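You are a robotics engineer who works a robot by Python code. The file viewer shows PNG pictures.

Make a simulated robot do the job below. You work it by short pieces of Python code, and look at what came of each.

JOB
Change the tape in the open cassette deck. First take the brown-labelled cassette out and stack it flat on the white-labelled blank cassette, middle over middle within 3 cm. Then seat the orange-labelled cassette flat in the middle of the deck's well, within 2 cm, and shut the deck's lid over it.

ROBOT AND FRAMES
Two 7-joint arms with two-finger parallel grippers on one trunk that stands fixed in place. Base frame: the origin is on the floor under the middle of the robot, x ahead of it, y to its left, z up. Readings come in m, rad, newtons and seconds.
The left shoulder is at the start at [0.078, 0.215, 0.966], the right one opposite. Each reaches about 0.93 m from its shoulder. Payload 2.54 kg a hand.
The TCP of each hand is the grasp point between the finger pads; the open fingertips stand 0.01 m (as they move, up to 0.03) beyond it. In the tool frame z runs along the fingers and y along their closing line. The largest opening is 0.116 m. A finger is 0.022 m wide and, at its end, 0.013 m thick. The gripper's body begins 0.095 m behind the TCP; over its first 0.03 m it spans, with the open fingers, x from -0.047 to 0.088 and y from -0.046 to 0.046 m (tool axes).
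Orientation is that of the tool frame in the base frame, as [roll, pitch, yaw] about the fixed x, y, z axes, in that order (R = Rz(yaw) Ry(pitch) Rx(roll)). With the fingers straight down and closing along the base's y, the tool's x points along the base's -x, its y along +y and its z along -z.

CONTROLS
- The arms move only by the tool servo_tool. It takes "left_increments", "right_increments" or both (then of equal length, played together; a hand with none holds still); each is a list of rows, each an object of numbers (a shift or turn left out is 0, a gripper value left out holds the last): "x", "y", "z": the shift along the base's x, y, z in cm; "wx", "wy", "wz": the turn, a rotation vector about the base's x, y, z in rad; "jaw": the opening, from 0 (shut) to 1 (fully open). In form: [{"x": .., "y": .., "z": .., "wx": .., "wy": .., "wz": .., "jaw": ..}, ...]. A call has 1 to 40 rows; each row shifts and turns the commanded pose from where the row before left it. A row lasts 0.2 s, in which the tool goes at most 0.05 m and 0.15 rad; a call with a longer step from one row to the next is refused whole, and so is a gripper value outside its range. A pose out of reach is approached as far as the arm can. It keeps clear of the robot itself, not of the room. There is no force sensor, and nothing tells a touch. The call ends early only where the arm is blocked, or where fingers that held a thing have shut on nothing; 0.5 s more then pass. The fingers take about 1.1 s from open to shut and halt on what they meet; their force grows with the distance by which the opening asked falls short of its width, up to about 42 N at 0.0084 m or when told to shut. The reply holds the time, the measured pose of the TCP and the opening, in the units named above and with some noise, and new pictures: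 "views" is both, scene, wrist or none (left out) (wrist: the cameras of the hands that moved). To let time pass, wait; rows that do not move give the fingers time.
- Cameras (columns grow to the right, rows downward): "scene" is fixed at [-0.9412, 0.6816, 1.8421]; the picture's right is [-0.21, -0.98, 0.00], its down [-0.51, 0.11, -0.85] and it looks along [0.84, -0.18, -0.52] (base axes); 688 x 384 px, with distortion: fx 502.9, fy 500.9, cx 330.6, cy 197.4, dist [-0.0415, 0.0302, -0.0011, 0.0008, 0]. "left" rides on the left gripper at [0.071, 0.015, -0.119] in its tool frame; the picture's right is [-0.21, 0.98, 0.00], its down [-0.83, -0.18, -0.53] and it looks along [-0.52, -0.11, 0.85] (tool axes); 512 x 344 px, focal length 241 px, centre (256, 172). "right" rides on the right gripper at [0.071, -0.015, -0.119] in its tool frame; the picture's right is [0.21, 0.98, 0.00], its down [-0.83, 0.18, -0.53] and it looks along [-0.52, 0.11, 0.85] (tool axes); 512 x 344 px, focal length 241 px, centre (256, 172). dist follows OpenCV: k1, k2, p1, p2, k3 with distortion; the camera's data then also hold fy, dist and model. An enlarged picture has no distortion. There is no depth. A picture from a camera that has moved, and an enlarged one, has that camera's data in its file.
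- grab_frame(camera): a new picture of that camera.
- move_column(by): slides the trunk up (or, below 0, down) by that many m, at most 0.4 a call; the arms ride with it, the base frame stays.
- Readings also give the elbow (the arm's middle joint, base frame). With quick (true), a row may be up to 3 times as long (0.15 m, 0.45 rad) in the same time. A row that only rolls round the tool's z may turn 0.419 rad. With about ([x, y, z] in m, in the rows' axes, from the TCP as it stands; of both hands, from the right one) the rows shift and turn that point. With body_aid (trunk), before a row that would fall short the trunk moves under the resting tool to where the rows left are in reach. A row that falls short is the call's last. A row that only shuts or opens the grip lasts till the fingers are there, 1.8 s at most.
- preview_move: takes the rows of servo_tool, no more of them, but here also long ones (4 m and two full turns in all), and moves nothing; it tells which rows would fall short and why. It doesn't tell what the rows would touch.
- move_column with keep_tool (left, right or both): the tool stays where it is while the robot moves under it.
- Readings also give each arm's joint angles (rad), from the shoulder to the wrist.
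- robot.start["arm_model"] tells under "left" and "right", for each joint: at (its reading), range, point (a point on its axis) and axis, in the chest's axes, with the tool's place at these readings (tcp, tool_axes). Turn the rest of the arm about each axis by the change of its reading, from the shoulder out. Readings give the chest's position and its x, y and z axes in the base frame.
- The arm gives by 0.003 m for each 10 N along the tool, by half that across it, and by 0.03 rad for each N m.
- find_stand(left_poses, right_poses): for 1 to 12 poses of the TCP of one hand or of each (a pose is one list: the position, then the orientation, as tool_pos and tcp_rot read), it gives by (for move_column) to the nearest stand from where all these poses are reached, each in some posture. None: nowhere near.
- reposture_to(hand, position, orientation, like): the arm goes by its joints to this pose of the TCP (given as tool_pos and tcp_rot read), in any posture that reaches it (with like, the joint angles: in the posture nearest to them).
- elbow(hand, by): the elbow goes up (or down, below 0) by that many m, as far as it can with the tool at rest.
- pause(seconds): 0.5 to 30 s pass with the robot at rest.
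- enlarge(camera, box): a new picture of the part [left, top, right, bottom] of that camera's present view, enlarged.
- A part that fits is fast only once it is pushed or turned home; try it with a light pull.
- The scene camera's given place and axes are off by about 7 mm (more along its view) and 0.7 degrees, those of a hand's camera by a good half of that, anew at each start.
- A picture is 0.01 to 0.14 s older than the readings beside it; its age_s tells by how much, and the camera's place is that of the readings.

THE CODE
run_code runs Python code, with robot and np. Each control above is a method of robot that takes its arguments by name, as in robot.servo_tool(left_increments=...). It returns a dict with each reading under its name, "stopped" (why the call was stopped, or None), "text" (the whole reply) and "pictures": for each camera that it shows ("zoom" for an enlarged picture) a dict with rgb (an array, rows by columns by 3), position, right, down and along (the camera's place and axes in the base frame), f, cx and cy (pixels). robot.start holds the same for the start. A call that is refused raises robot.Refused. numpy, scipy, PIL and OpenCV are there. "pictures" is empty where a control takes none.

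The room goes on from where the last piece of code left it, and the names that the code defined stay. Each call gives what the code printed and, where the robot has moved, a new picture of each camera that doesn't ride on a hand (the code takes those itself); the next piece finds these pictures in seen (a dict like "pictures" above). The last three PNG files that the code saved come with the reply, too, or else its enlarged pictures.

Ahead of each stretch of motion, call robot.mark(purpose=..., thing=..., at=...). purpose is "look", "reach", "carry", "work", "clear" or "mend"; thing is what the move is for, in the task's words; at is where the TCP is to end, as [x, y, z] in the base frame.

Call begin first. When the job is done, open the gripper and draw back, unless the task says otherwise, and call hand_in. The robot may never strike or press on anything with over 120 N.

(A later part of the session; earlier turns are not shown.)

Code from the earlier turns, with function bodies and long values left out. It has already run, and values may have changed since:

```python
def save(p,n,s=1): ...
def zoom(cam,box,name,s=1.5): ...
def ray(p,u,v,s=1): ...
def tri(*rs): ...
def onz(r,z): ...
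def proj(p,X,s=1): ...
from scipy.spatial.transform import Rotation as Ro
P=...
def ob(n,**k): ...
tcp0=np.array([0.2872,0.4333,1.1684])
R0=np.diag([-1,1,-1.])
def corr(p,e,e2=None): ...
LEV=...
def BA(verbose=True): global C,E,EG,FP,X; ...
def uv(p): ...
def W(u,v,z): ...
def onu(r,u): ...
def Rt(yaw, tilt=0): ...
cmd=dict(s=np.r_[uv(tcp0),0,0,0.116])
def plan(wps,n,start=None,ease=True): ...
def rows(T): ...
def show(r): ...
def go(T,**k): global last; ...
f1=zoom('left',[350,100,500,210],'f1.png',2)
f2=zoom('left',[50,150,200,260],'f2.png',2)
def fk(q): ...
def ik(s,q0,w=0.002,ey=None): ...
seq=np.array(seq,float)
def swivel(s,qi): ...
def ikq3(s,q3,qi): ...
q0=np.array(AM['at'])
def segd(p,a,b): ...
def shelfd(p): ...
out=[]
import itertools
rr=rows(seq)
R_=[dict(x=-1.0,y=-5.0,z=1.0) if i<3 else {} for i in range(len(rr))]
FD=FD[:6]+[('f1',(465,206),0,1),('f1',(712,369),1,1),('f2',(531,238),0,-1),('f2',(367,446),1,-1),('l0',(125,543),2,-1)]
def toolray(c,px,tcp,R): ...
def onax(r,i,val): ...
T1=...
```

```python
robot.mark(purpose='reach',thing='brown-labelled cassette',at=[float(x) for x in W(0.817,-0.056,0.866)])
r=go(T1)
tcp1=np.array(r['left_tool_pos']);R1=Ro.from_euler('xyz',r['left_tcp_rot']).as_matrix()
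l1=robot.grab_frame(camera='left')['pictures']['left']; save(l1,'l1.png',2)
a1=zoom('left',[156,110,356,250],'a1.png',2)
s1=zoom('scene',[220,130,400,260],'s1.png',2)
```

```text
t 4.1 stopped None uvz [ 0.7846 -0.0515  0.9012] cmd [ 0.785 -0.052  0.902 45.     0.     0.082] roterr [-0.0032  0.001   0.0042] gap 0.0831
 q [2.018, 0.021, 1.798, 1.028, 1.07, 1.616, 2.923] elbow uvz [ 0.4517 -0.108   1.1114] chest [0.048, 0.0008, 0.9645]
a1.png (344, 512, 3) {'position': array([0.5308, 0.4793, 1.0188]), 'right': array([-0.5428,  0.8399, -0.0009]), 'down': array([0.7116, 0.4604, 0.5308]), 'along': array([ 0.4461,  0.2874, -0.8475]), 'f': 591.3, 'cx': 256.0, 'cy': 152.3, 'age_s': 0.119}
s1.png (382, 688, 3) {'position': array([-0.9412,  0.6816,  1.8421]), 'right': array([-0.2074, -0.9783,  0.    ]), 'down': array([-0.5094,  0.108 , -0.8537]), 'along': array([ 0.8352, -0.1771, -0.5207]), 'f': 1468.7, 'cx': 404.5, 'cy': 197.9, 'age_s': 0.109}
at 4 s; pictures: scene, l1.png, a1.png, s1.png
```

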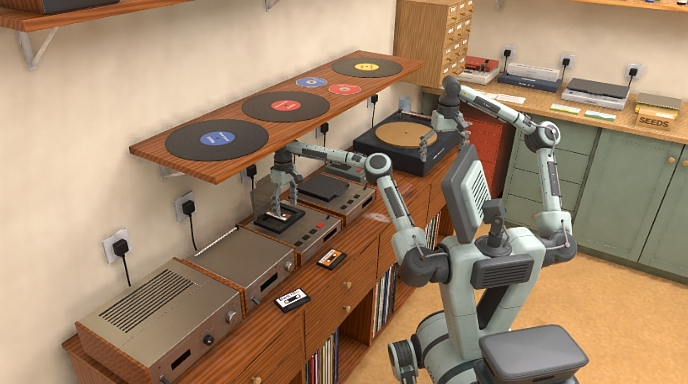

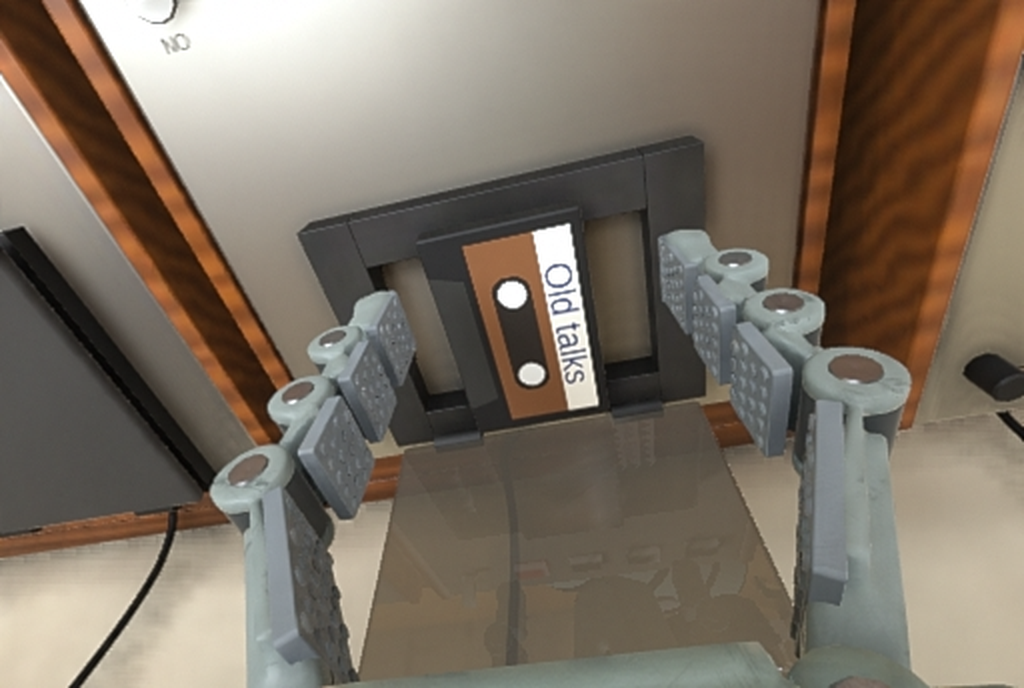

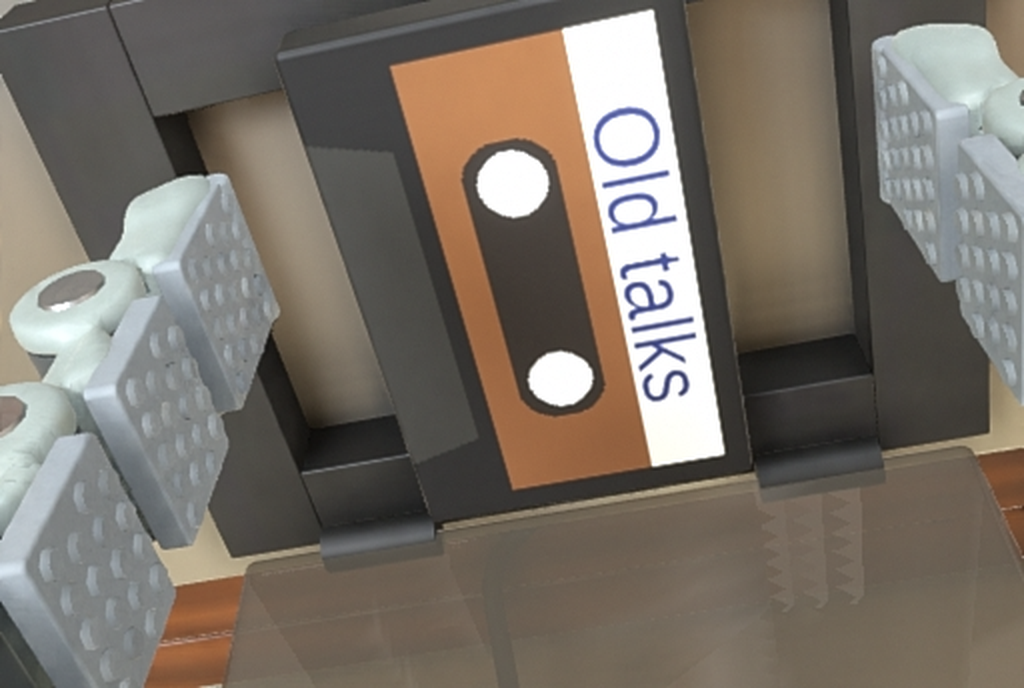

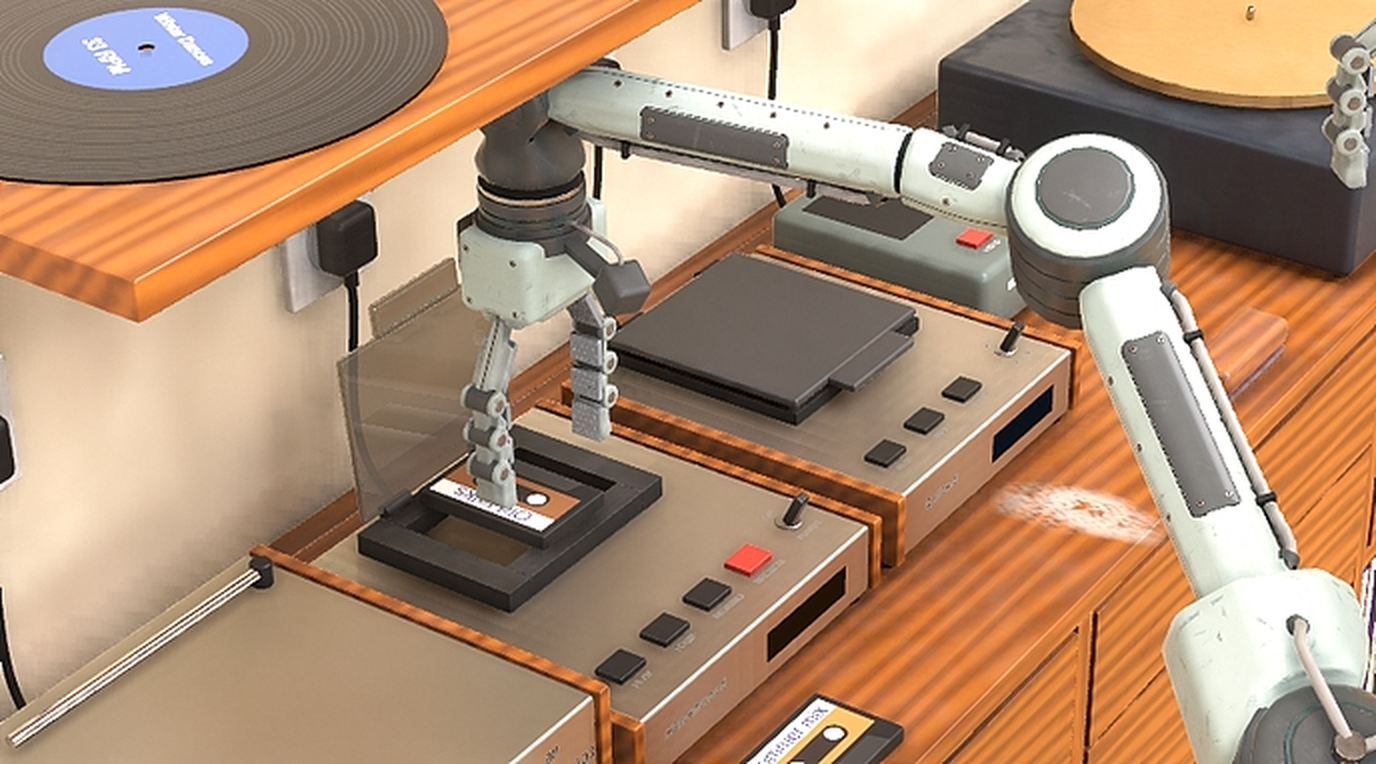

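```python
P['a1']=(a1,'left','l1');P['l1']=(l1,'left','l1');P['s1']=(s1,'scene','s')
ob('hubF',a1=(513,183));ob('hubB',a1=(560,378));ob('lab1',a1=(653,10));ob('lab2',a1=(724,455));ob('lab3',a1=(391,67));ob('lab4',a1=(513,489))
ob('rimFL',l1=(703,143));ob('rimFR',l1=(299,234));ob('rimBL',a1=(989,431));ob('rimBR',a1=(231,557))
BA(False); print(E,FP)
for n in X: print(n,uv(X[n]))
for c,px,y in [('a1',(873,44),.042),('a1',(881,198),.042),('a1',(938,114),.042),('a1',(224,174),-.042),('a1',(280,313),-.042),('a1',(179,264),-.042)]:
    print(c,onax(toolray(C[c],px,tcp1,R1),1,y))
for px in [(735,258),(784,301),(856,368),(333,337),(298,393),(248,468)]: print('disc',onax(toolray(C['l1'],px,tcp1,R1),0,0.0125))
zt=X['hubF'][2];zr_=X['rimFL'][2]
print('brown',[uv(onz(ray(C['a1'],*p,2),zt)) for p in [(277,55),(751,470),(432,523)]])
print('inner',[uv(onz(ray(C['a1'],*p,2),zr_)) for p in [(154,117),(302,471),(873,374)]],uv(onz(ray(C['l1'],647,208,2),zr_)))
ub=uv(onz(ray(C['a1'],873,374,2),zr_))[0]
print('floor',uv(onu(ray(C['a1'],855,337,2),ub)),uv(onu(ray(C['a1'],310,430,2),ub)))
print('hinge',[uv(onz(ray(C['a1'],*p,2),zr_+0.004)) for p in [(322,546),(435,529),(756,473),(883,457)]])
```

```text
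{'scene': array([-0.0032,  0.0002, -0.0052,  0.0125,  0.0042, -0.0043]), 'left': array([-0.0039,  0.0036, -0.0026, -0.0012, -0.0021,  0.0012]), 'right': array([-0.0015, -0.0018,  0.007 ,  0.0017, -0.0005, -0.0013])} [ 0.0123  0.0705  0.0711  0.0714 -0.0228 -0.0468 -0.071 ]
eras [ 0.7658 -0.5486  0.8318]
hubB [ 0.8394 -0.0591  0.8483]
hubF [ 0.7989 -0.059   0.8486]
lab1 [ 0.7752 -0.0323  0.8484]
lab2 [ 0.8633 -0.0322  0.8485]
lab3 [ 0.7756 -0.0733  0.8483]
lab4 [ 0.8634 -0.073   0.8483]
lidL [0.8873 0.0152 0.9558]
lidR [ 0.8855 -0.1307  0.9559]
oh1 [0.5645 0.0009 0.7758]
oh2 [ 0.5646 -0.0394  0.7758]
ol1 [0.5918 0.0248 0.7759]
ol2 [ 0.5918 -0.0637  0.7758]
ol3 [0.5504 0.0249 0.7759]
ol4 [ 0.5507 -0.0634  0.7759]
play [0.6688 0.0305 0.8275]
red [ 0.6693 -0.1037  0.8275]
rimBL [0.8778 0.0202 0.837 ]
rimBR [ 0.8787 -0.1383  0.837 ]
rimFL [0.7593 0.0197 0.837 ]
rimFR [ 0.7597 -0.1379  0.837 ]
tabL [ 0.8893 -0.0201  0.9772]
tabR [ 0.8871 -0.0966  0.9773]
wh1 [0.5608 0.2432 0.7759]
wh2 [0.5467 0.2055 0.7758]
wl1 [0.5943 0.2563 0.776 ]
wl2 [0.5637 0.1735 0.776 ]
wl3 [0.5552 0.2701 0.7759]
wl4 [0.5251 0.1877 0.7758]
a1 [0.0135 0.042  0.0124]
a1 [-0.0077  0.042   0.0132]
a1 [ 0.0155  0.042  -0.0129]
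a1 [ 0.0099 -0.042   0.0223]
a1 [-0.0133 -0.042   0.023 ]
a1 [ 0.0104 -0.042  -0.0025]
disc [ 0.0125  0.0558 -0.0074]
disc [ 0.0125  0.0566 -0.0315]
disc [ 0.0125  0.0569 -0.056 ]
disc [ 0.0125 -0.0529 -0.0071]
disc [ 0.0125 -0.0533 -0.0322]
disc [ 0.0125 -0.0543 -0.0554]
brown [array([ 0.77  , -0.0899,  0.8486]), array([ 0.8679, -0.0276,  0.8486]), array([ 0.8682, -0.0904,  0.8486])]
inner [array([ 0.7797, -0.117 ,  0.837 ]), array([ 0.8591, -0.1162,  0.837 ]), array([ 0.8591, -0.0012,  0.837 ])] [ 0.7791 -0.0016  0.837 ]
floor [ 0.8591 -0.0015  0.824 ] [ 0.8591 -0.1165  0.8234]
hinge [array([ 0.8763, -0.1166,  0.841 ]), array([ 0.8766, -0.0924,  0.841 ]), array([ 0.8756, -0.0261,  0.841 ]), array([ 0.8768, -0.0012,  0.841 ])]
at 4 s; pictures: none, as the robot has not moved
```

```python
robot.mark(purpose='reach',thing='brown-labelled cassette',at=[float(x) for x in W(0.819,-0.0597,0.8658)])
T=plan([[0.808,-0.0585,0.888,45,0,0.082],[0.819,-0.0597,0.8658,45,0,0.082]],6)
T=np.vstack([T,np.r_[T[-1][:5],0.057]])
pv=robot.preview_move(left_increments=rows(T))['text'];print(pv)
if 'every row' in pv:
    r=go(T)
    tcp2=np.array(r['left_tool_pos']);R2=Ro.from_euler('xyz',r['left_tcp_rot']).as_matrix()
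    l2=robot.grab_frame(camera='left')['pictures']['left']; save(l2,'l2.png',2)
    a2=zoom('left',[156,60,356,200],'a2.png',2)
    s2=zoom('scene',[240,180,330,244],'s2.png',2)
```

```text
every row is in reach
t 6.9 stopped None uvz [ 0.8178 -0.0598  0.8667] cmd [ 0.819  -0.0597  0.8658 45.      0.      0.057 ] roterr [-0.0032 -0.0004  0.0042] gap 0.0642
 q [1.934, 0.12, 1.822, 0.846, 1.11, 1.6, 3.004] elbow uvz [ 0.4786 -0.0883  1.0802] chest [0.0479, 0.0008, 0.9645]
a2.png (344, 512, 3) {'position': array([0.5604, 0.4984, 0.986 ]), 'right': array([-0.5424,  0.8401, -0.0006]), 'down': array([0.7109, 0.4594, 0.5325]), 'along': array([ 0.4477,  0.2884, -0.8465]), 'f': 591.3, 'cx': 256.0, 'cy': 275.2, 'age_s': 0.128}
s2.png (382, 688, 3) {'position': array([-0.9412,  0.6816,  1.8421]), 'right': array([-0.2074, -0.9783,  0.    ]), 'down': array([-0.5094,  0.108 , -0.8537]), 'along': array([ 0.8352, -0.1771, -0.5207]), 'f': 2987.6, 'cx': 615.5, 'cy': 103.5, 'age_s': 0.118}
at 7 s; pictures: scene, l2.png, a2.png, s2.png
```

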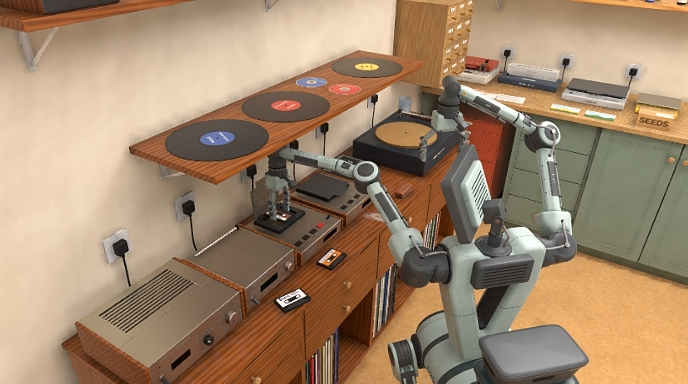

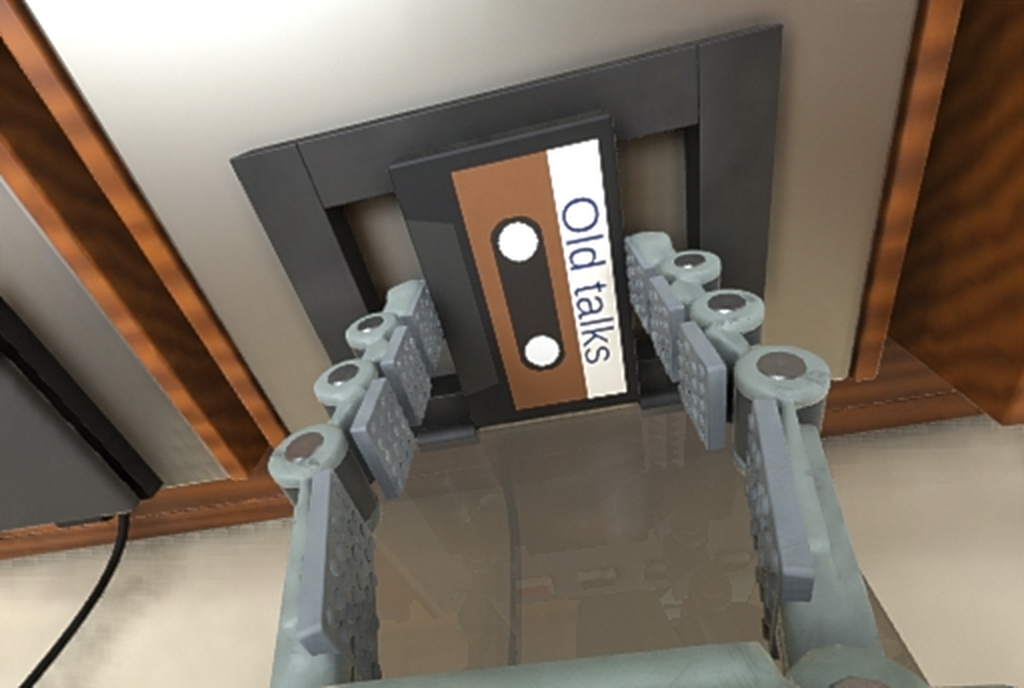

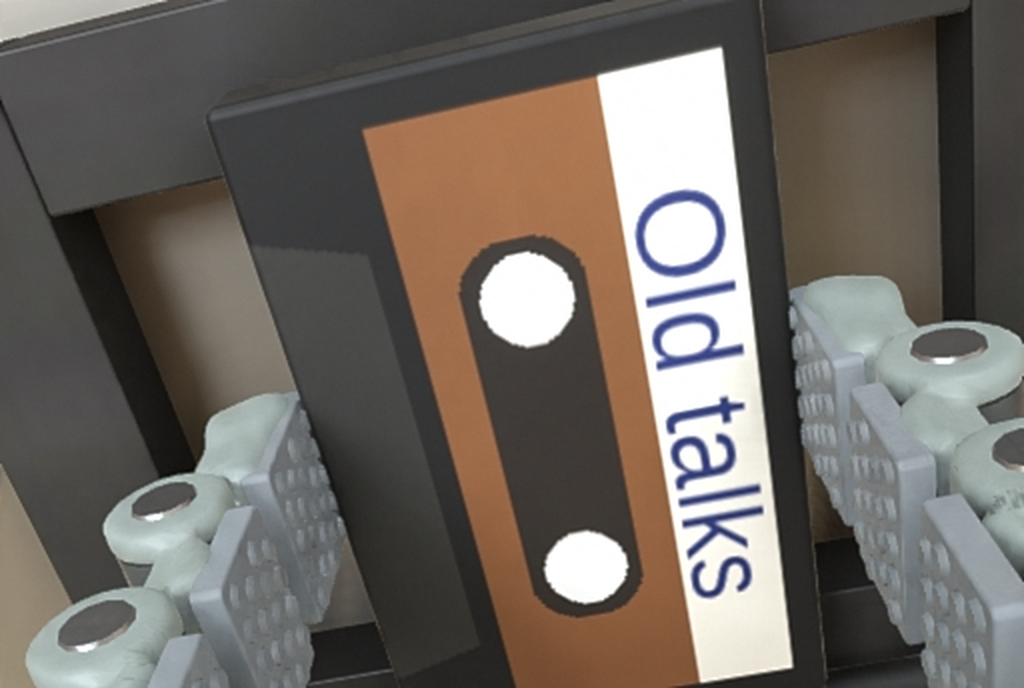

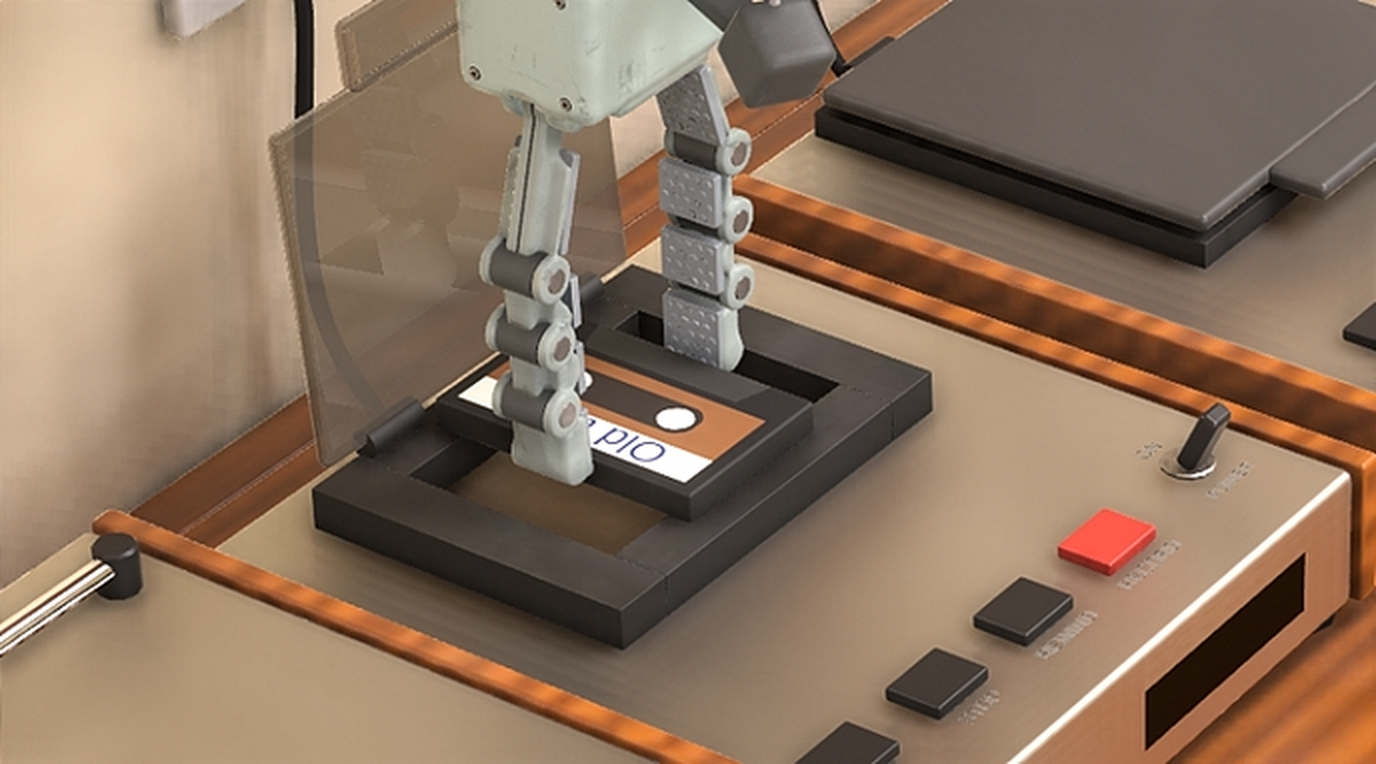

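```python
P['a2']=(a2,'left','l2');P['l2']=(l2,'left','l2');P['s2']=(s2,'scene','s')
ob('rimFL',l2=(783,27),s2=(622,613));ob('rimFR',l2=(230,161),s2=(932,372));ob('rimBL',s2=(314,488))
ob('inFR',a1=(154,117),a2=(51,217));ob('inFL',l1=(647,208),a2=(970,11))
LEV[1]+=['inFR','inFL']
BA(False); print(E['left'],FP)
for n in ['hubF','rimFL','inFR','inFL','wh1','wh2','oh1','oh2']: print(n,uv(X[n]))
for px in [(690,260),(725,302),(783,366),(370,323),(343,373),(305,445)]: print('disc',onax(toolray(C['l2'],px,tcp2,R2),0,0.0125))
for c,px,x in [('a2',(792,291),.011),('a2',(298,393),.011)]: print(c,onax(toolray(C[c],px,tcp2,R2),0,x))
g=0.057
for yw in (114.7,-65.3):
    d=yw-45
    T=plan([[0.815,-0.0597,0.890,45,0,g],[0.70,-0.025,0.903,45+0.15*d,0,g],[0.58,0.07,0.90,45+0.55*d,0,g],[0.552,0.19,0.868,45+0.92*d,0,g],[0.5538,0.2244,0.832,yw,0,g]],20)
    ex=np.array([T[-1],[0.5538,0.2244,0.806,yw,0,g],[0.5538,0.2244,0.84,yw,0,g],[0.545,0.1,0.85,45+d/2,0,g],[0.5645,-0.019,0.82,45,0,g],[0.5645,-0.019,0.785,45,0,g]])
    print(yw,robot.preview_move(left_increments=rows(T)+rows(ex))['text'])
```

```text
[-0.0042  0.0033 -0.0032 -0.0022 -0.0009  0.0011] [ 0.0129  0.0704  0.071   0.0714 -0.0234 -0.0473 -0.0715]
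hubF [ 0.7989 -0.0586  0.8497]
rimFL [0.7597 0.0206 0.8378]
inFR [ 0.7797 -0.1165  0.838 ]
inFL [ 0.7798 -0.0005  0.8379]
wh1 [0.5608 0.2434 0.7768]
wh2 [0.5468 0.2057 0.7768]
oh1 [0.5647 0.0012 0.7767]
oh2 [ 0.5649 -0.039   0.7767]
disc [ 0.0125  0.0459 -0.006 ]
disc [ 0.0125  0.046  -0.0298]
disc [ 0.0125  0.0469 -0.0544]
disc [ 0.0125 -0.0424 -0.0055]
disc [ 0.0125 -0.043  -0.0293]
disc [ 0.0125 -0.0433 -0.0535]
a2 [0.011  0.0346 0.0205]
a2 [ 0.011  -0.0308  0.0207]
114.7 left hand would fall short: row 24, 25 (row 24: joint 2, 6 at its end (1 is at the shoulder); short by 0.022 m and 0.105 rad; another posture of the arm reaches the last pose; with body_aid the robot looks for a place from which the rows are in reach)
-65.3 left hand would fall short: row 24, 25 (row 24: joint 2, 6 at its end (1 is at the shoulder); short by 0.023 m and 0.175 rad; another posture of the arm reaches the last pose; with body_aid the robot looks for a place from which the rows are in reach)
at 7 s; pictures: scene
```

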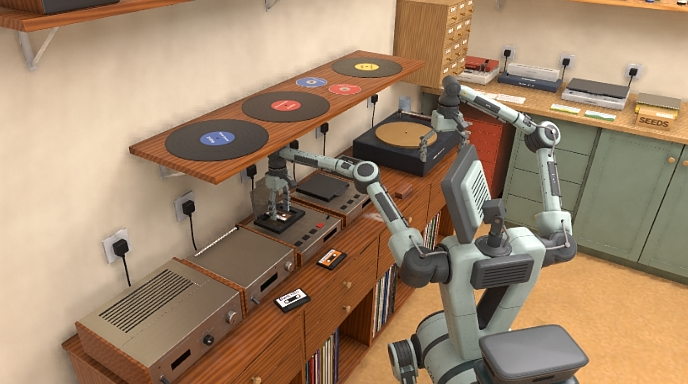

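```python
BOX={'tuner':([0.625,0.088,0.7],[0.9,0.40,0.868]),'knob':([0.608,0.115,0.79],[0.64,0.165,0.845]),'deck':([0.62,-0.2,0.7],[0.9,0.078,0.830]),'sw':([0.598,0.31,0.79],[0.64,0.35,0.83])}
def clear(T,pts):
    o={}
    for k,(a,b) in BOX.items():
        m=9
        for s in T:
            Q=np.array([uv(W(*s[:3])+Rt(s[3],s[4]).apply(p)) for p in pts])
            m=min(m,np.linalg.norm(np.maximum(0,np.maximum(np.array(a)-Q,Q-np.array(b))),axis=1).min())
        o[k]=round(m,3)
    o['shelf']=round(min(shelfd(W(*s[:3])+Rt(s[3],s[4]).apply([0,0,-0.235]))-0.03 for s in T),3)
    return o
cp=[[x,y,0.029] for x in np.linspace(-.05,.05,7) for y in np.linspace(-.032,.032,5)]+[[x,y,z] for x in(-.012,.012) for y in(-.056,.056) for z in(0,0.02)]
g=0.057
T=plan([[0.813,-0.0597,0.888,45,0,g],[0.69,-0.04,0.900,52,0,g],[0.565,0.03,0.898,78,0,g],[0.535,0.12,0.885,98,0,g],[0.545,0.20,0.858,111,0,g],[0.5535,0.2235,0.826,114.7,0,g]],20)
print(clear(T,cp))
pv=robot.preview_move(left_increments=rows(T))['text'];print(pv)
if 'every row' in pv and clear(T,cp)['tuner']>0.015:
    robot.mark(purpose='carry',thing='brown-labelled cassette',at=[float(x) for x in W(0.5535,0.2235,0.806)])
    r=go(T)
    tcp3=np.array(r['left_tool_pos']);R3=Ro.from_euler('xyz',r['left_tcp_rot']).as_matrix()
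    l3=robot.grab_frame(camera='left')['pictures']['left']; save(l3,'l3.png',2)
    a3=zoom('left',[146,50,366,260],'a3.png',2)
    s3=zoom('scene',[255,255,345,319],'s3.png',2)
```

```text
{'tuner': np.float64(0.015), 'knob': np.float64(0.016), 'deck': np.float64(0.007), 'sw': np.float64(0.047), 'shelf': np.float64(0.05)}
every row is in reach
at 7 s; pictures: scene
```

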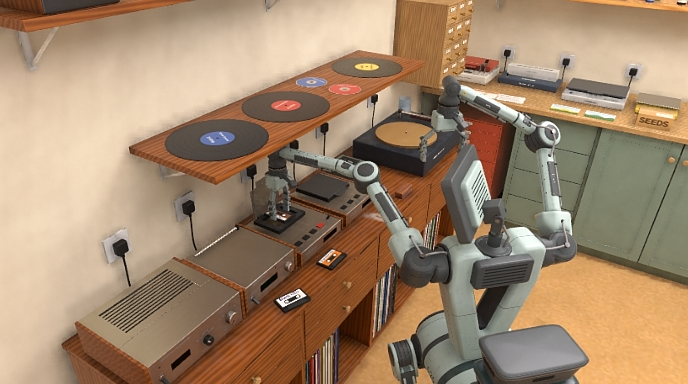

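```python
print([clear([s],cp)['tuner'] for s in T])
if min(clear([s],cp)['tuner'] for s in T[:-4])>0.018:
    robot.mark(purpose='carry',thing='brown-labelled cassette',at=[float(x) for x in W(0.5535,0.2235,0.806)])
    r=go(T)
    tcp3=np.array(r['left_tool_pos']);R3=Ro.from_euler('xyz',r['left_tcp_rot']).as_matrix()
    l3=robot.grab_frame(camera='left')['pictures']['left']; save(l3,'l3.png',2)
    a3=zoom('left',[146,50,366,260],'a3.png',2)
    s3=zoom('scene',[255,255,345,319],'s3.png',2)
```

```text
[np.float64(0.092), np.float64(0.092), np.float64(0.092), np.float64(0.092), np.float64(0.09), np.float64(0.086), np.float64(0.079), np.float64(0.07), np.float64(0.058), np.float64(0.046), np.float64(0.028), np.float64(0.033), np.float64(0.024), np.float64(0.031), np.float64(0.035), np.float64(0.031), np.float64(0.026), np.float64(0.022), np.float64(0.018), np.float64(0.016), np.float64(0.015)]
t 11.9 stopped None uvz [0.5537 0.2234 0.8267] cmd [  0.5535   0.2235   0.826  114.7      0.       0.057 ] roterr [-0.0002  0.0028 -0.0013] gap 0.0642
 q [1.74, 0.091, 1.36, 2.087, 1.323, 1.655, 2.936] elbow uvz [ 0.4849 -0.1114  1.0283] chest [0.0479, -0.0002, 0.9659]
a3.png (344, 512, 3) {'position': array([0.2499, 0.4792, 0.9453]), 'right': array([-0.9774, -0.2114,  0.004 ]), 'down': array([-0.1768,  0.8277,  0.5325]), 'along': array([-0.1159,  0.5197, -0.8464]), 'f': 394.2, 'cx': 256.0, 'cy': 199.8, 'age_s': 0.118}
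s3.png (382, 688, 3) {'position': array([-0.9412,  0.6816,  1.8421]), 'right': array([-0.2074, -0.9783,  0.    ]), 'down': array([-0.5094,  0.108 , -0.8537]), 'along': array([ 0.8352, -0.1771, -0.5207]), 'f': 2971.9, 'cx': 525.8, 'cy': -342.3, 'age_s': 0.108}
at 12 s; pictures: scene, l3.png, a3.png, s3.png
```

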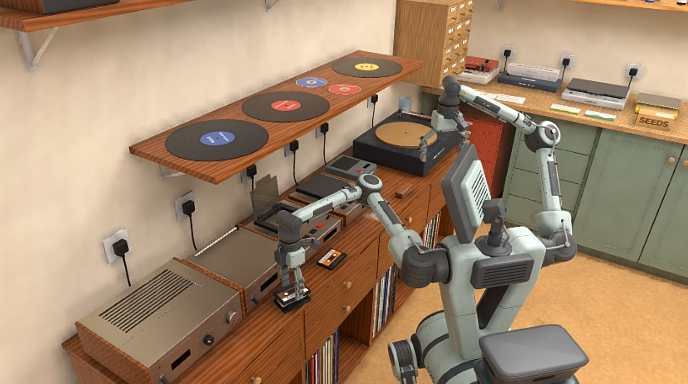

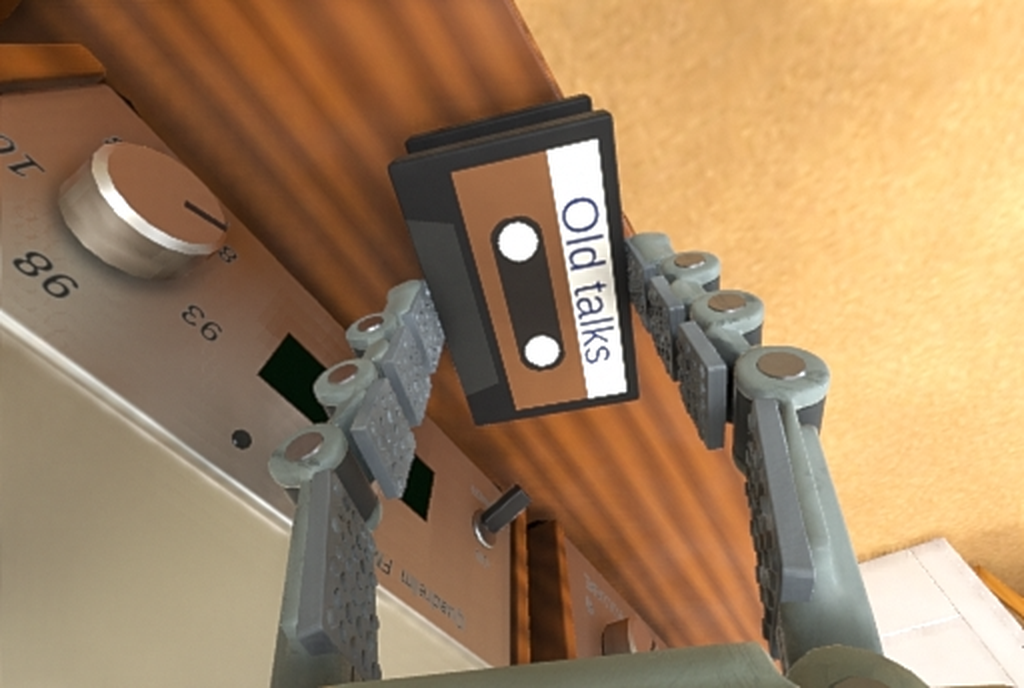

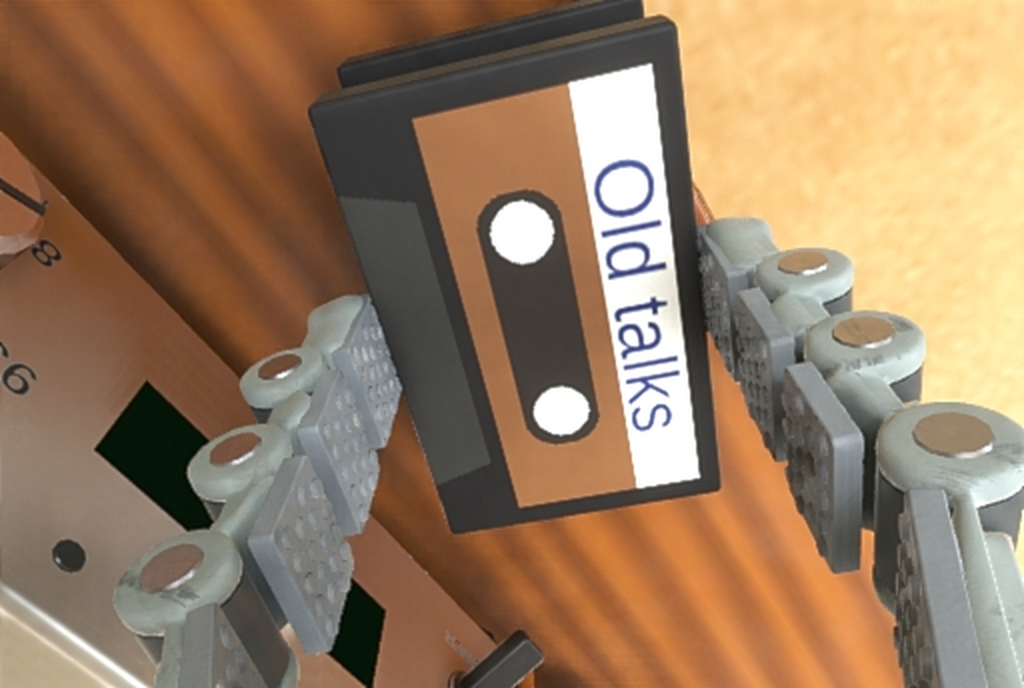

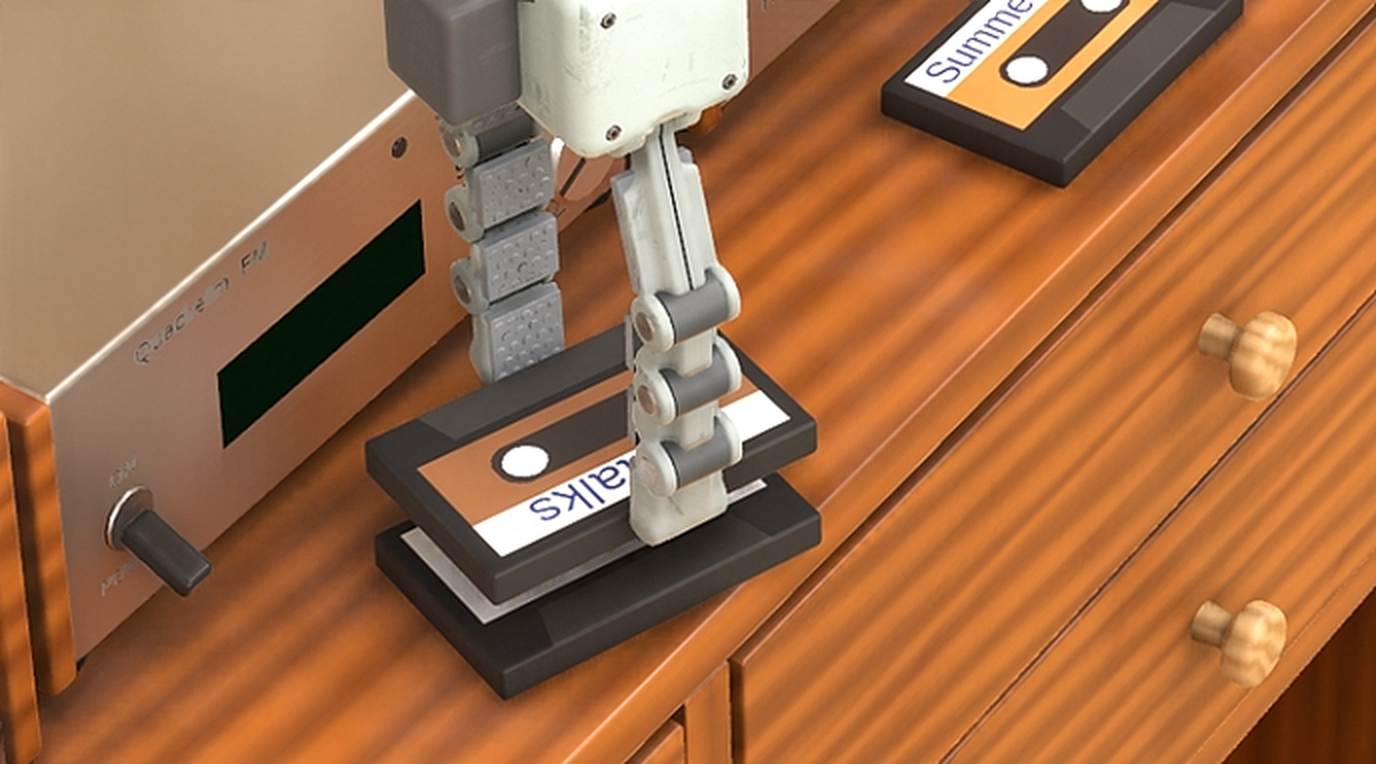

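```python
P['a3']=(a3,'left','l3');P['l3']=(l3,'left','l3');P['s3']=(s3,'scene','s')
ob('led',zs2=(334,267),s3=(399,147),a3=(68,555))
ob('dispTR',zs2=(352,309),s3=(421,199),a3=(94,449))
ob('dispBR',zs2=(355,369),s3=(425,272),a3=(147,380))
BA(False); print(E['left'],FP)
for n in ['hubF','rimFL','wh1','wh2','oh1','oh2','led','dispTR']: print(n,uv(X[n]))
hz=0.8667-X['hubF'][2]
cb=[onax(toolray(C['a3'],px,tcp3,R3),2,hz) for px in [(522,231),(561,410)]];print(cb)
print('brown centre',uv(tcp3+R3@np.mean(cb,0)), 'scene tri',uv(tri(ray(C['a3'],561,410,2),ray(C['s3'],524,461,2))[0]))
print('white corners',[uv(onz(ray(C['l3'],*p,2),X['wh1'][2])) for p in[(405,144),(591,97)]],'brown',[uv(onz(ray(C['l3'],*p,2),tcp3[2]-hz)) for p in[(388,166),(611,114)]])
for s in ([0.545,0.12,0.85,45,0],[0.55,0.07,0.85,45,0]):
    print(s); swivel(s,np.array([2,0,1.5,1.5,1,1.6,2.4]))
```

```text
[-0.0043  0.0034 -0.003  -0.0022 -0.001   0.001 ] [ 0.0127  0.0704  0.071   0.0713 -0.0233 -0.0472 -0.0714]
hubF [ 0.7991 -0.0587  0.8495]
rimFL [0.7598 0.0204 0.8377]
wh1 [0.5609 0.2432 0.7767]
wh2 [0.5469 0.2055 0.7767]
oh1 [0.5648 0.0011 0.7767]
oh2 [ 0.565  -0.0392  0.7767]
led [0.6346 0.1992 0.8496]
dispTR [0.6343 0.192  0.8273]
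[array([0.0195, 0.0009, 0.0172]), array([-0.0209,  0.0006,  0.0172])]
brown centre [0.5532 0.2244 0.8095] scene tri [0.5608 0.2438 0.8089]
white corners [array([0.5658, 0.1665, 0.7767]), array([0.5066, 0.1879, 0.7767])] brown [array([0.5647, 0.1673, 0.8095]), array([0.5066, 0.1893, 0.8095])]
[0.545, 0.12, 0.85, 45, 0]
   [0.49 0.79 0.6  2.16 4.29 2.88 4.13] -- [0.204 0.471 0.762]
   [1.03 0.2  0.8  2.16 1.66 2.57 1.84] -- [0.376 0.298 0.801]
   [ 1.33 -0.05  1.    2.16  1.46  2.16  1.84] -- [0.421 0.216 0.893]
   [ 1.6  -0.18  1.2   2.16  1.33  1.86  1.9 ] ok [0.425 0.17  0.982]
   [ 1.85 -0.25  1.4   2.16  1.21  1.61  1.98] ok [0.407 0.147 1.064]
   [ 2.1  -0.27  1.6   2.16  1.08  1.39  2.08] ok [0.374 0.142 1.138]
   [ 2.35 -0.24  1.8   2.16  0.91  1.18  2.23] ok [0.326 0.152 1.204]
   [ 2.61 -0.15  2.    2.16  0.67  0.98  2.44] ok [0.263 0.181 1.26 ]
   [2.88 0.01 2.2  2.16 0.28 0.83 2.81] ok [0.179 0.235 1.3  ]
   [ 3.21  0.31  2.4   2.16 -0.37  0.85  3.42] -- [0.069 0.334 1.294]
[0.55, 0.07, 0.85, 45, 0]
   [0.87 0.29 0.6  2.15 1.97 2.84 2.17] -- [0.342 0.327 0.763]
   [ 1.13 -0.02  0.8   2.15  1.6   2.43  1.99] -- [0.4   0.223 0.828]
   [ 1.37 -0.21  1.    2.15  1.45  2.12  2.01] -- [0.419 0.16  0.905]
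   [ 1.59 -0.32  1.2   2.15  1.34  1.87  2.06] ok [0.416 0.124 0.979]
   [ 1.81 -0.37  1.4   2.15  1.24  1.66  2.12] ok [0.4   0.105 1.048]
   [ 2.03 -0.39  1.6   2.15  1.13  1.47  2.2 ] ok [0.374 0.101 1.112]
   [ 2.25 -0.36  1.8   2.15  1.    1.28  2.3 ] ok [0.34  0.109 1.172]
   [ 2.48 -0.29  2.    2.15  0.83  1.1   2.45] ok [0.295 0.132 1.227]
   [ 2.7  -0.16  2.2   2.15  0.56  0.93  2.69] ok [0.236 0.175 1.275]
   [2.94 0.06 2.4  2.15 0.13 0.81 3.1 ] -- [0.161 0.248 1.304]
at 12 s; pictures: none, as the robot has not moved
```

```python
robot.mark(purpose='carry',thing='brown-labelled cassette',at=[float(x) for x in W(0.554,0.2232,0.8052)])
T=plan([[0.554,0.2232,0.8052,114.7,0,0.057]],4)
go(T)
def fpts(g): return [[x,sg*y,z] for x in(-.012,.012) for sg in(-1,1) for y,z in[(g/2,.022),(g/2+.013,.022),(g/2+.023,-.007),(g/2+.023,-.03),(g/2+.023,-.055)]]
Tr=np.array([cmd['s'],np.r_[cmd['s'][:5],0.078]])
T=plan([[0.551,0.219,0.828,112,0,0.081],[0.545,0.18,0.842,85,0,0.092],[0.548,0.125,0.842,52,0,0.1005]],11,start=Tr[-1])
T=np.vstack([Tr[:1],T])
cl=[clear([s],fpts(s[5])) for s in T]; m=min(min(c['tuner'],c['knob']) for c in cl);print(m)
pv=robot.preview_move(left_increments=rows(T))['text'];print(pv)
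if 'every row' in pv and m>0.005:
    robot.mark(purpose='clear',thing='brown-labelled cassette',at=[float(x) for x in W(*T[-1][:3])])
    r=go(T)
    tcp4=np.array(r['left_tool_pos']);R4=Ro.from_euler('xyz',r['left_tcp_rot']).as_matrix()
    l4=robot.grab_frame(camera='left')['pictures']['left']; save(l4,'l4.png',2)
s4=zoom('scene',[255,245,355,319],'s4.png',2)
```

```text
t 13.1 stopped None uvz [0.5535 0.2238 0.8045] cmd [  0.554    0.2232   0.8052 114.7      0.       0.057 ] roterr [-0.002   0.0019 -0.0013] gap 0.0642
 q [1.71, 0.087, 1.408, 2.107, 1.372, 1.628, 2.932] elbow uvz [ 0.4852 -0.1117  1.0176] chest [0.0479, -0.0002, 0.9659]
0.007
every row is in reach
Traceback (most recent call last):
  File "code21", line 13, in <module>
    r=go(T)
  File "code7", line 31, in go
    last=robot.servo_tool(left_increments=rows(T),**k); cmd['s']=T[-1].copy(); show(last); return last
Refused: row 6 steps farther than a row can; nothing moved
at 13 s; pictures: scene
```

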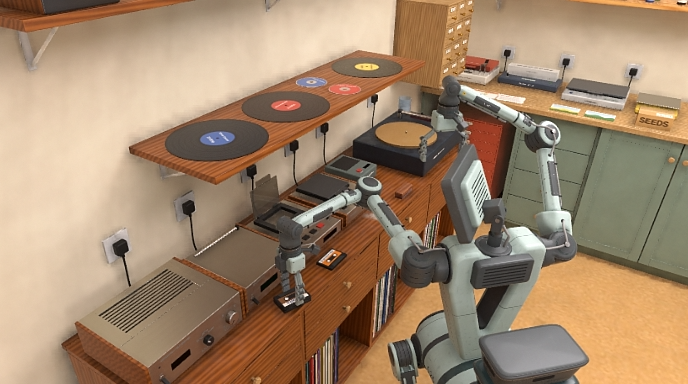

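```python
def lim(T):
    rr=rows(T); return max(np.linalg.norm([r['x'],r['y'],r['z']]) for r in rr),max(np.linalg.norm([r['wx'],r['wy'],r['wz']]) for r in rr)
Tr=np.array([cmd['s'],np.r_[cmd['s'][:5],0.076]])
T=plan([[0.551,0.219,0.828,112,0,0.079],[0.545,0.18,0.842,85,0,0.092],[0.548,0.125,0.842,52,0,0.1005]],14,start=Tr[-1])
T=np.vstack([Tr[:1],T]);print(lim(T))
robot.mark(purpose='clear',thing='brown-labelled cassette',at=[float(x) for x in W(*T[-1][:3])])
r=go(T)
tcp4=np.array(r['left_tool_pos']);R4=Ro.from_euler('xyz',r['left_tcp_rot']).as_matrix()
l4=robot.grab_frame(camera='left')['pictures']['left']; save(l4,'l4.png',2)
s4=zoom('scene',[255,245,355,319],'s4.png',2)
```

```text
(np.float64(1.208204722929391), np.float64(0.141905455488136))
t 17.0 stopped None uvz [0.5485 0.1237 0.8438] cmd [ 0.548   0.125   0.842  52.      0.      0.1005] roterr [-0.0002 -0.0019  0.001 ] gap 0.0996
 q [1.827, -0.229, 1.401, 2.161, 1.237, 1.616, 2.089] elbow uvz [ 0.3992 -0.1804  1.059 ] chest [0.0479, -0.0002, 0.9656]
s4.png (382, 688, 3) {'position': array([-0.9412,  0.6816,  1.8421]), 'right': array([-0.2074, -0.9783,  0.    ]), 'down': array([-0.5094,  0.108 , -0.8537]), 'along': array([ 0.8352, -0.1771, -0.5207]), 'f': 2571.5, 'cx': 475.5, 'cy': -244.6, 'age_s': 0.139}
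at 17 s; pictures: scene, l4.png, s4.png
```

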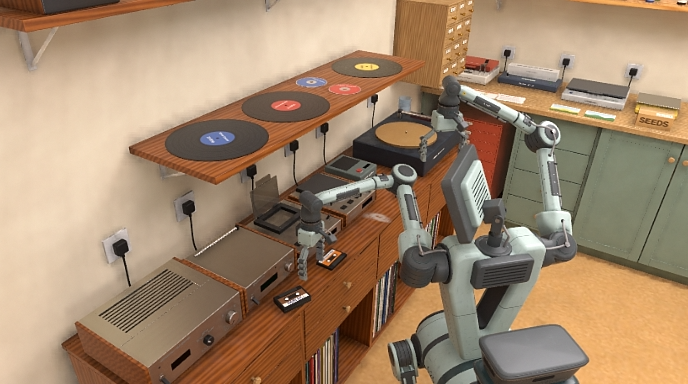

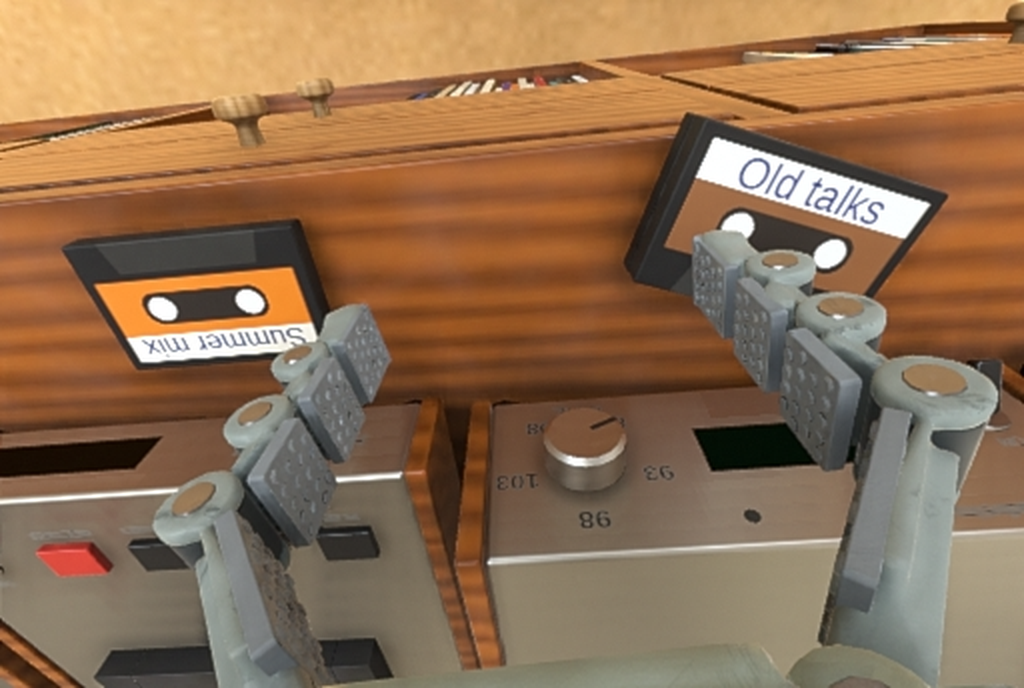

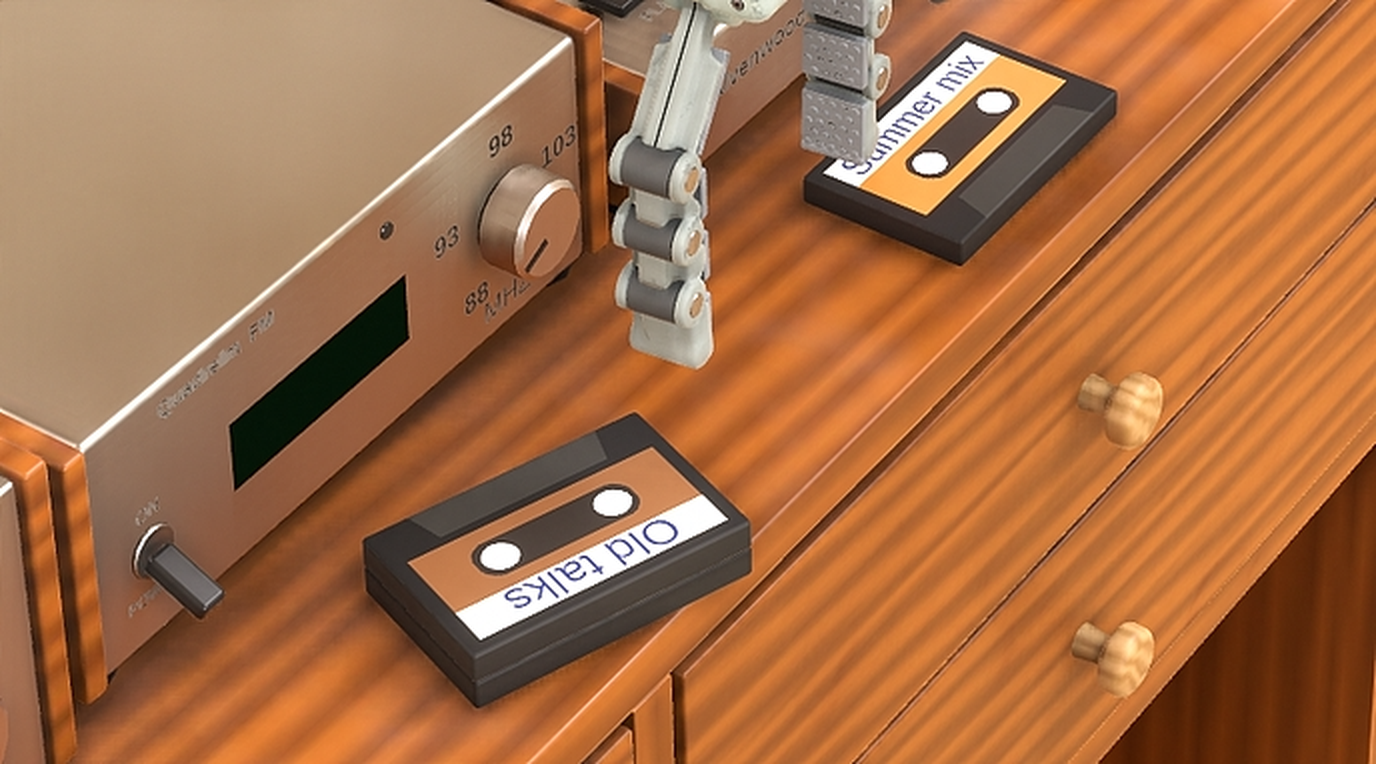

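```python
a4=zoom('left',[20,90,220,224],'a4.png',2)
b4=zoom('left',[300,50,500,200],'b4.png',2)
g=0.116
seq=np.array([cmd['s'],[0.56,0.04,0.83,47,0,g],[0.565,-0.019,0.81,45,0,g],[0.565,-0.019,0.786,45,0,g],[0.565,-0.019,0.87,45,0,g],[0.64,-0.03,0.885,45,0,g],[0.73,-0.045,0.885,45,0,g],[0.819,-0.0585,0.88,45,0,g],[0.819,-0.0585,0.855,45,0,g]])
print(robot.preview_move(left_increments=rows(seq))['text'])
```

```text
a4.png (344, 512, 3) {'position': array([0.2444, 0.4303, 0.9627]), 'right': array([-0.6386,  0.7696, -0.0006]), 'down': array([0.6509, 0.5405, 0.5331]), 'along': array([ 0.4107,  0.34  , -0.846 ]), 'f': 616.0, 'cx': 604.2, 'cy': 210.4, 'age_s': 0.116}
b4.png (344, 512, 3) {'position': array([0.2444, 0.4303, 0.9627]), 'right': array([-0.6386,  0.7696, -0.0006]), 'down': array([0.6509, 0.5405, 0.5331]), 'along': array([ 0.4107,  0.34  , -0.846 ]), 'f': 551.9, 'cx': -74.2, 'cy': 279.8, 'age_s': 0.116}
every row is in reach
at 17 s; pictures: scene, a4.png, b4.png
```

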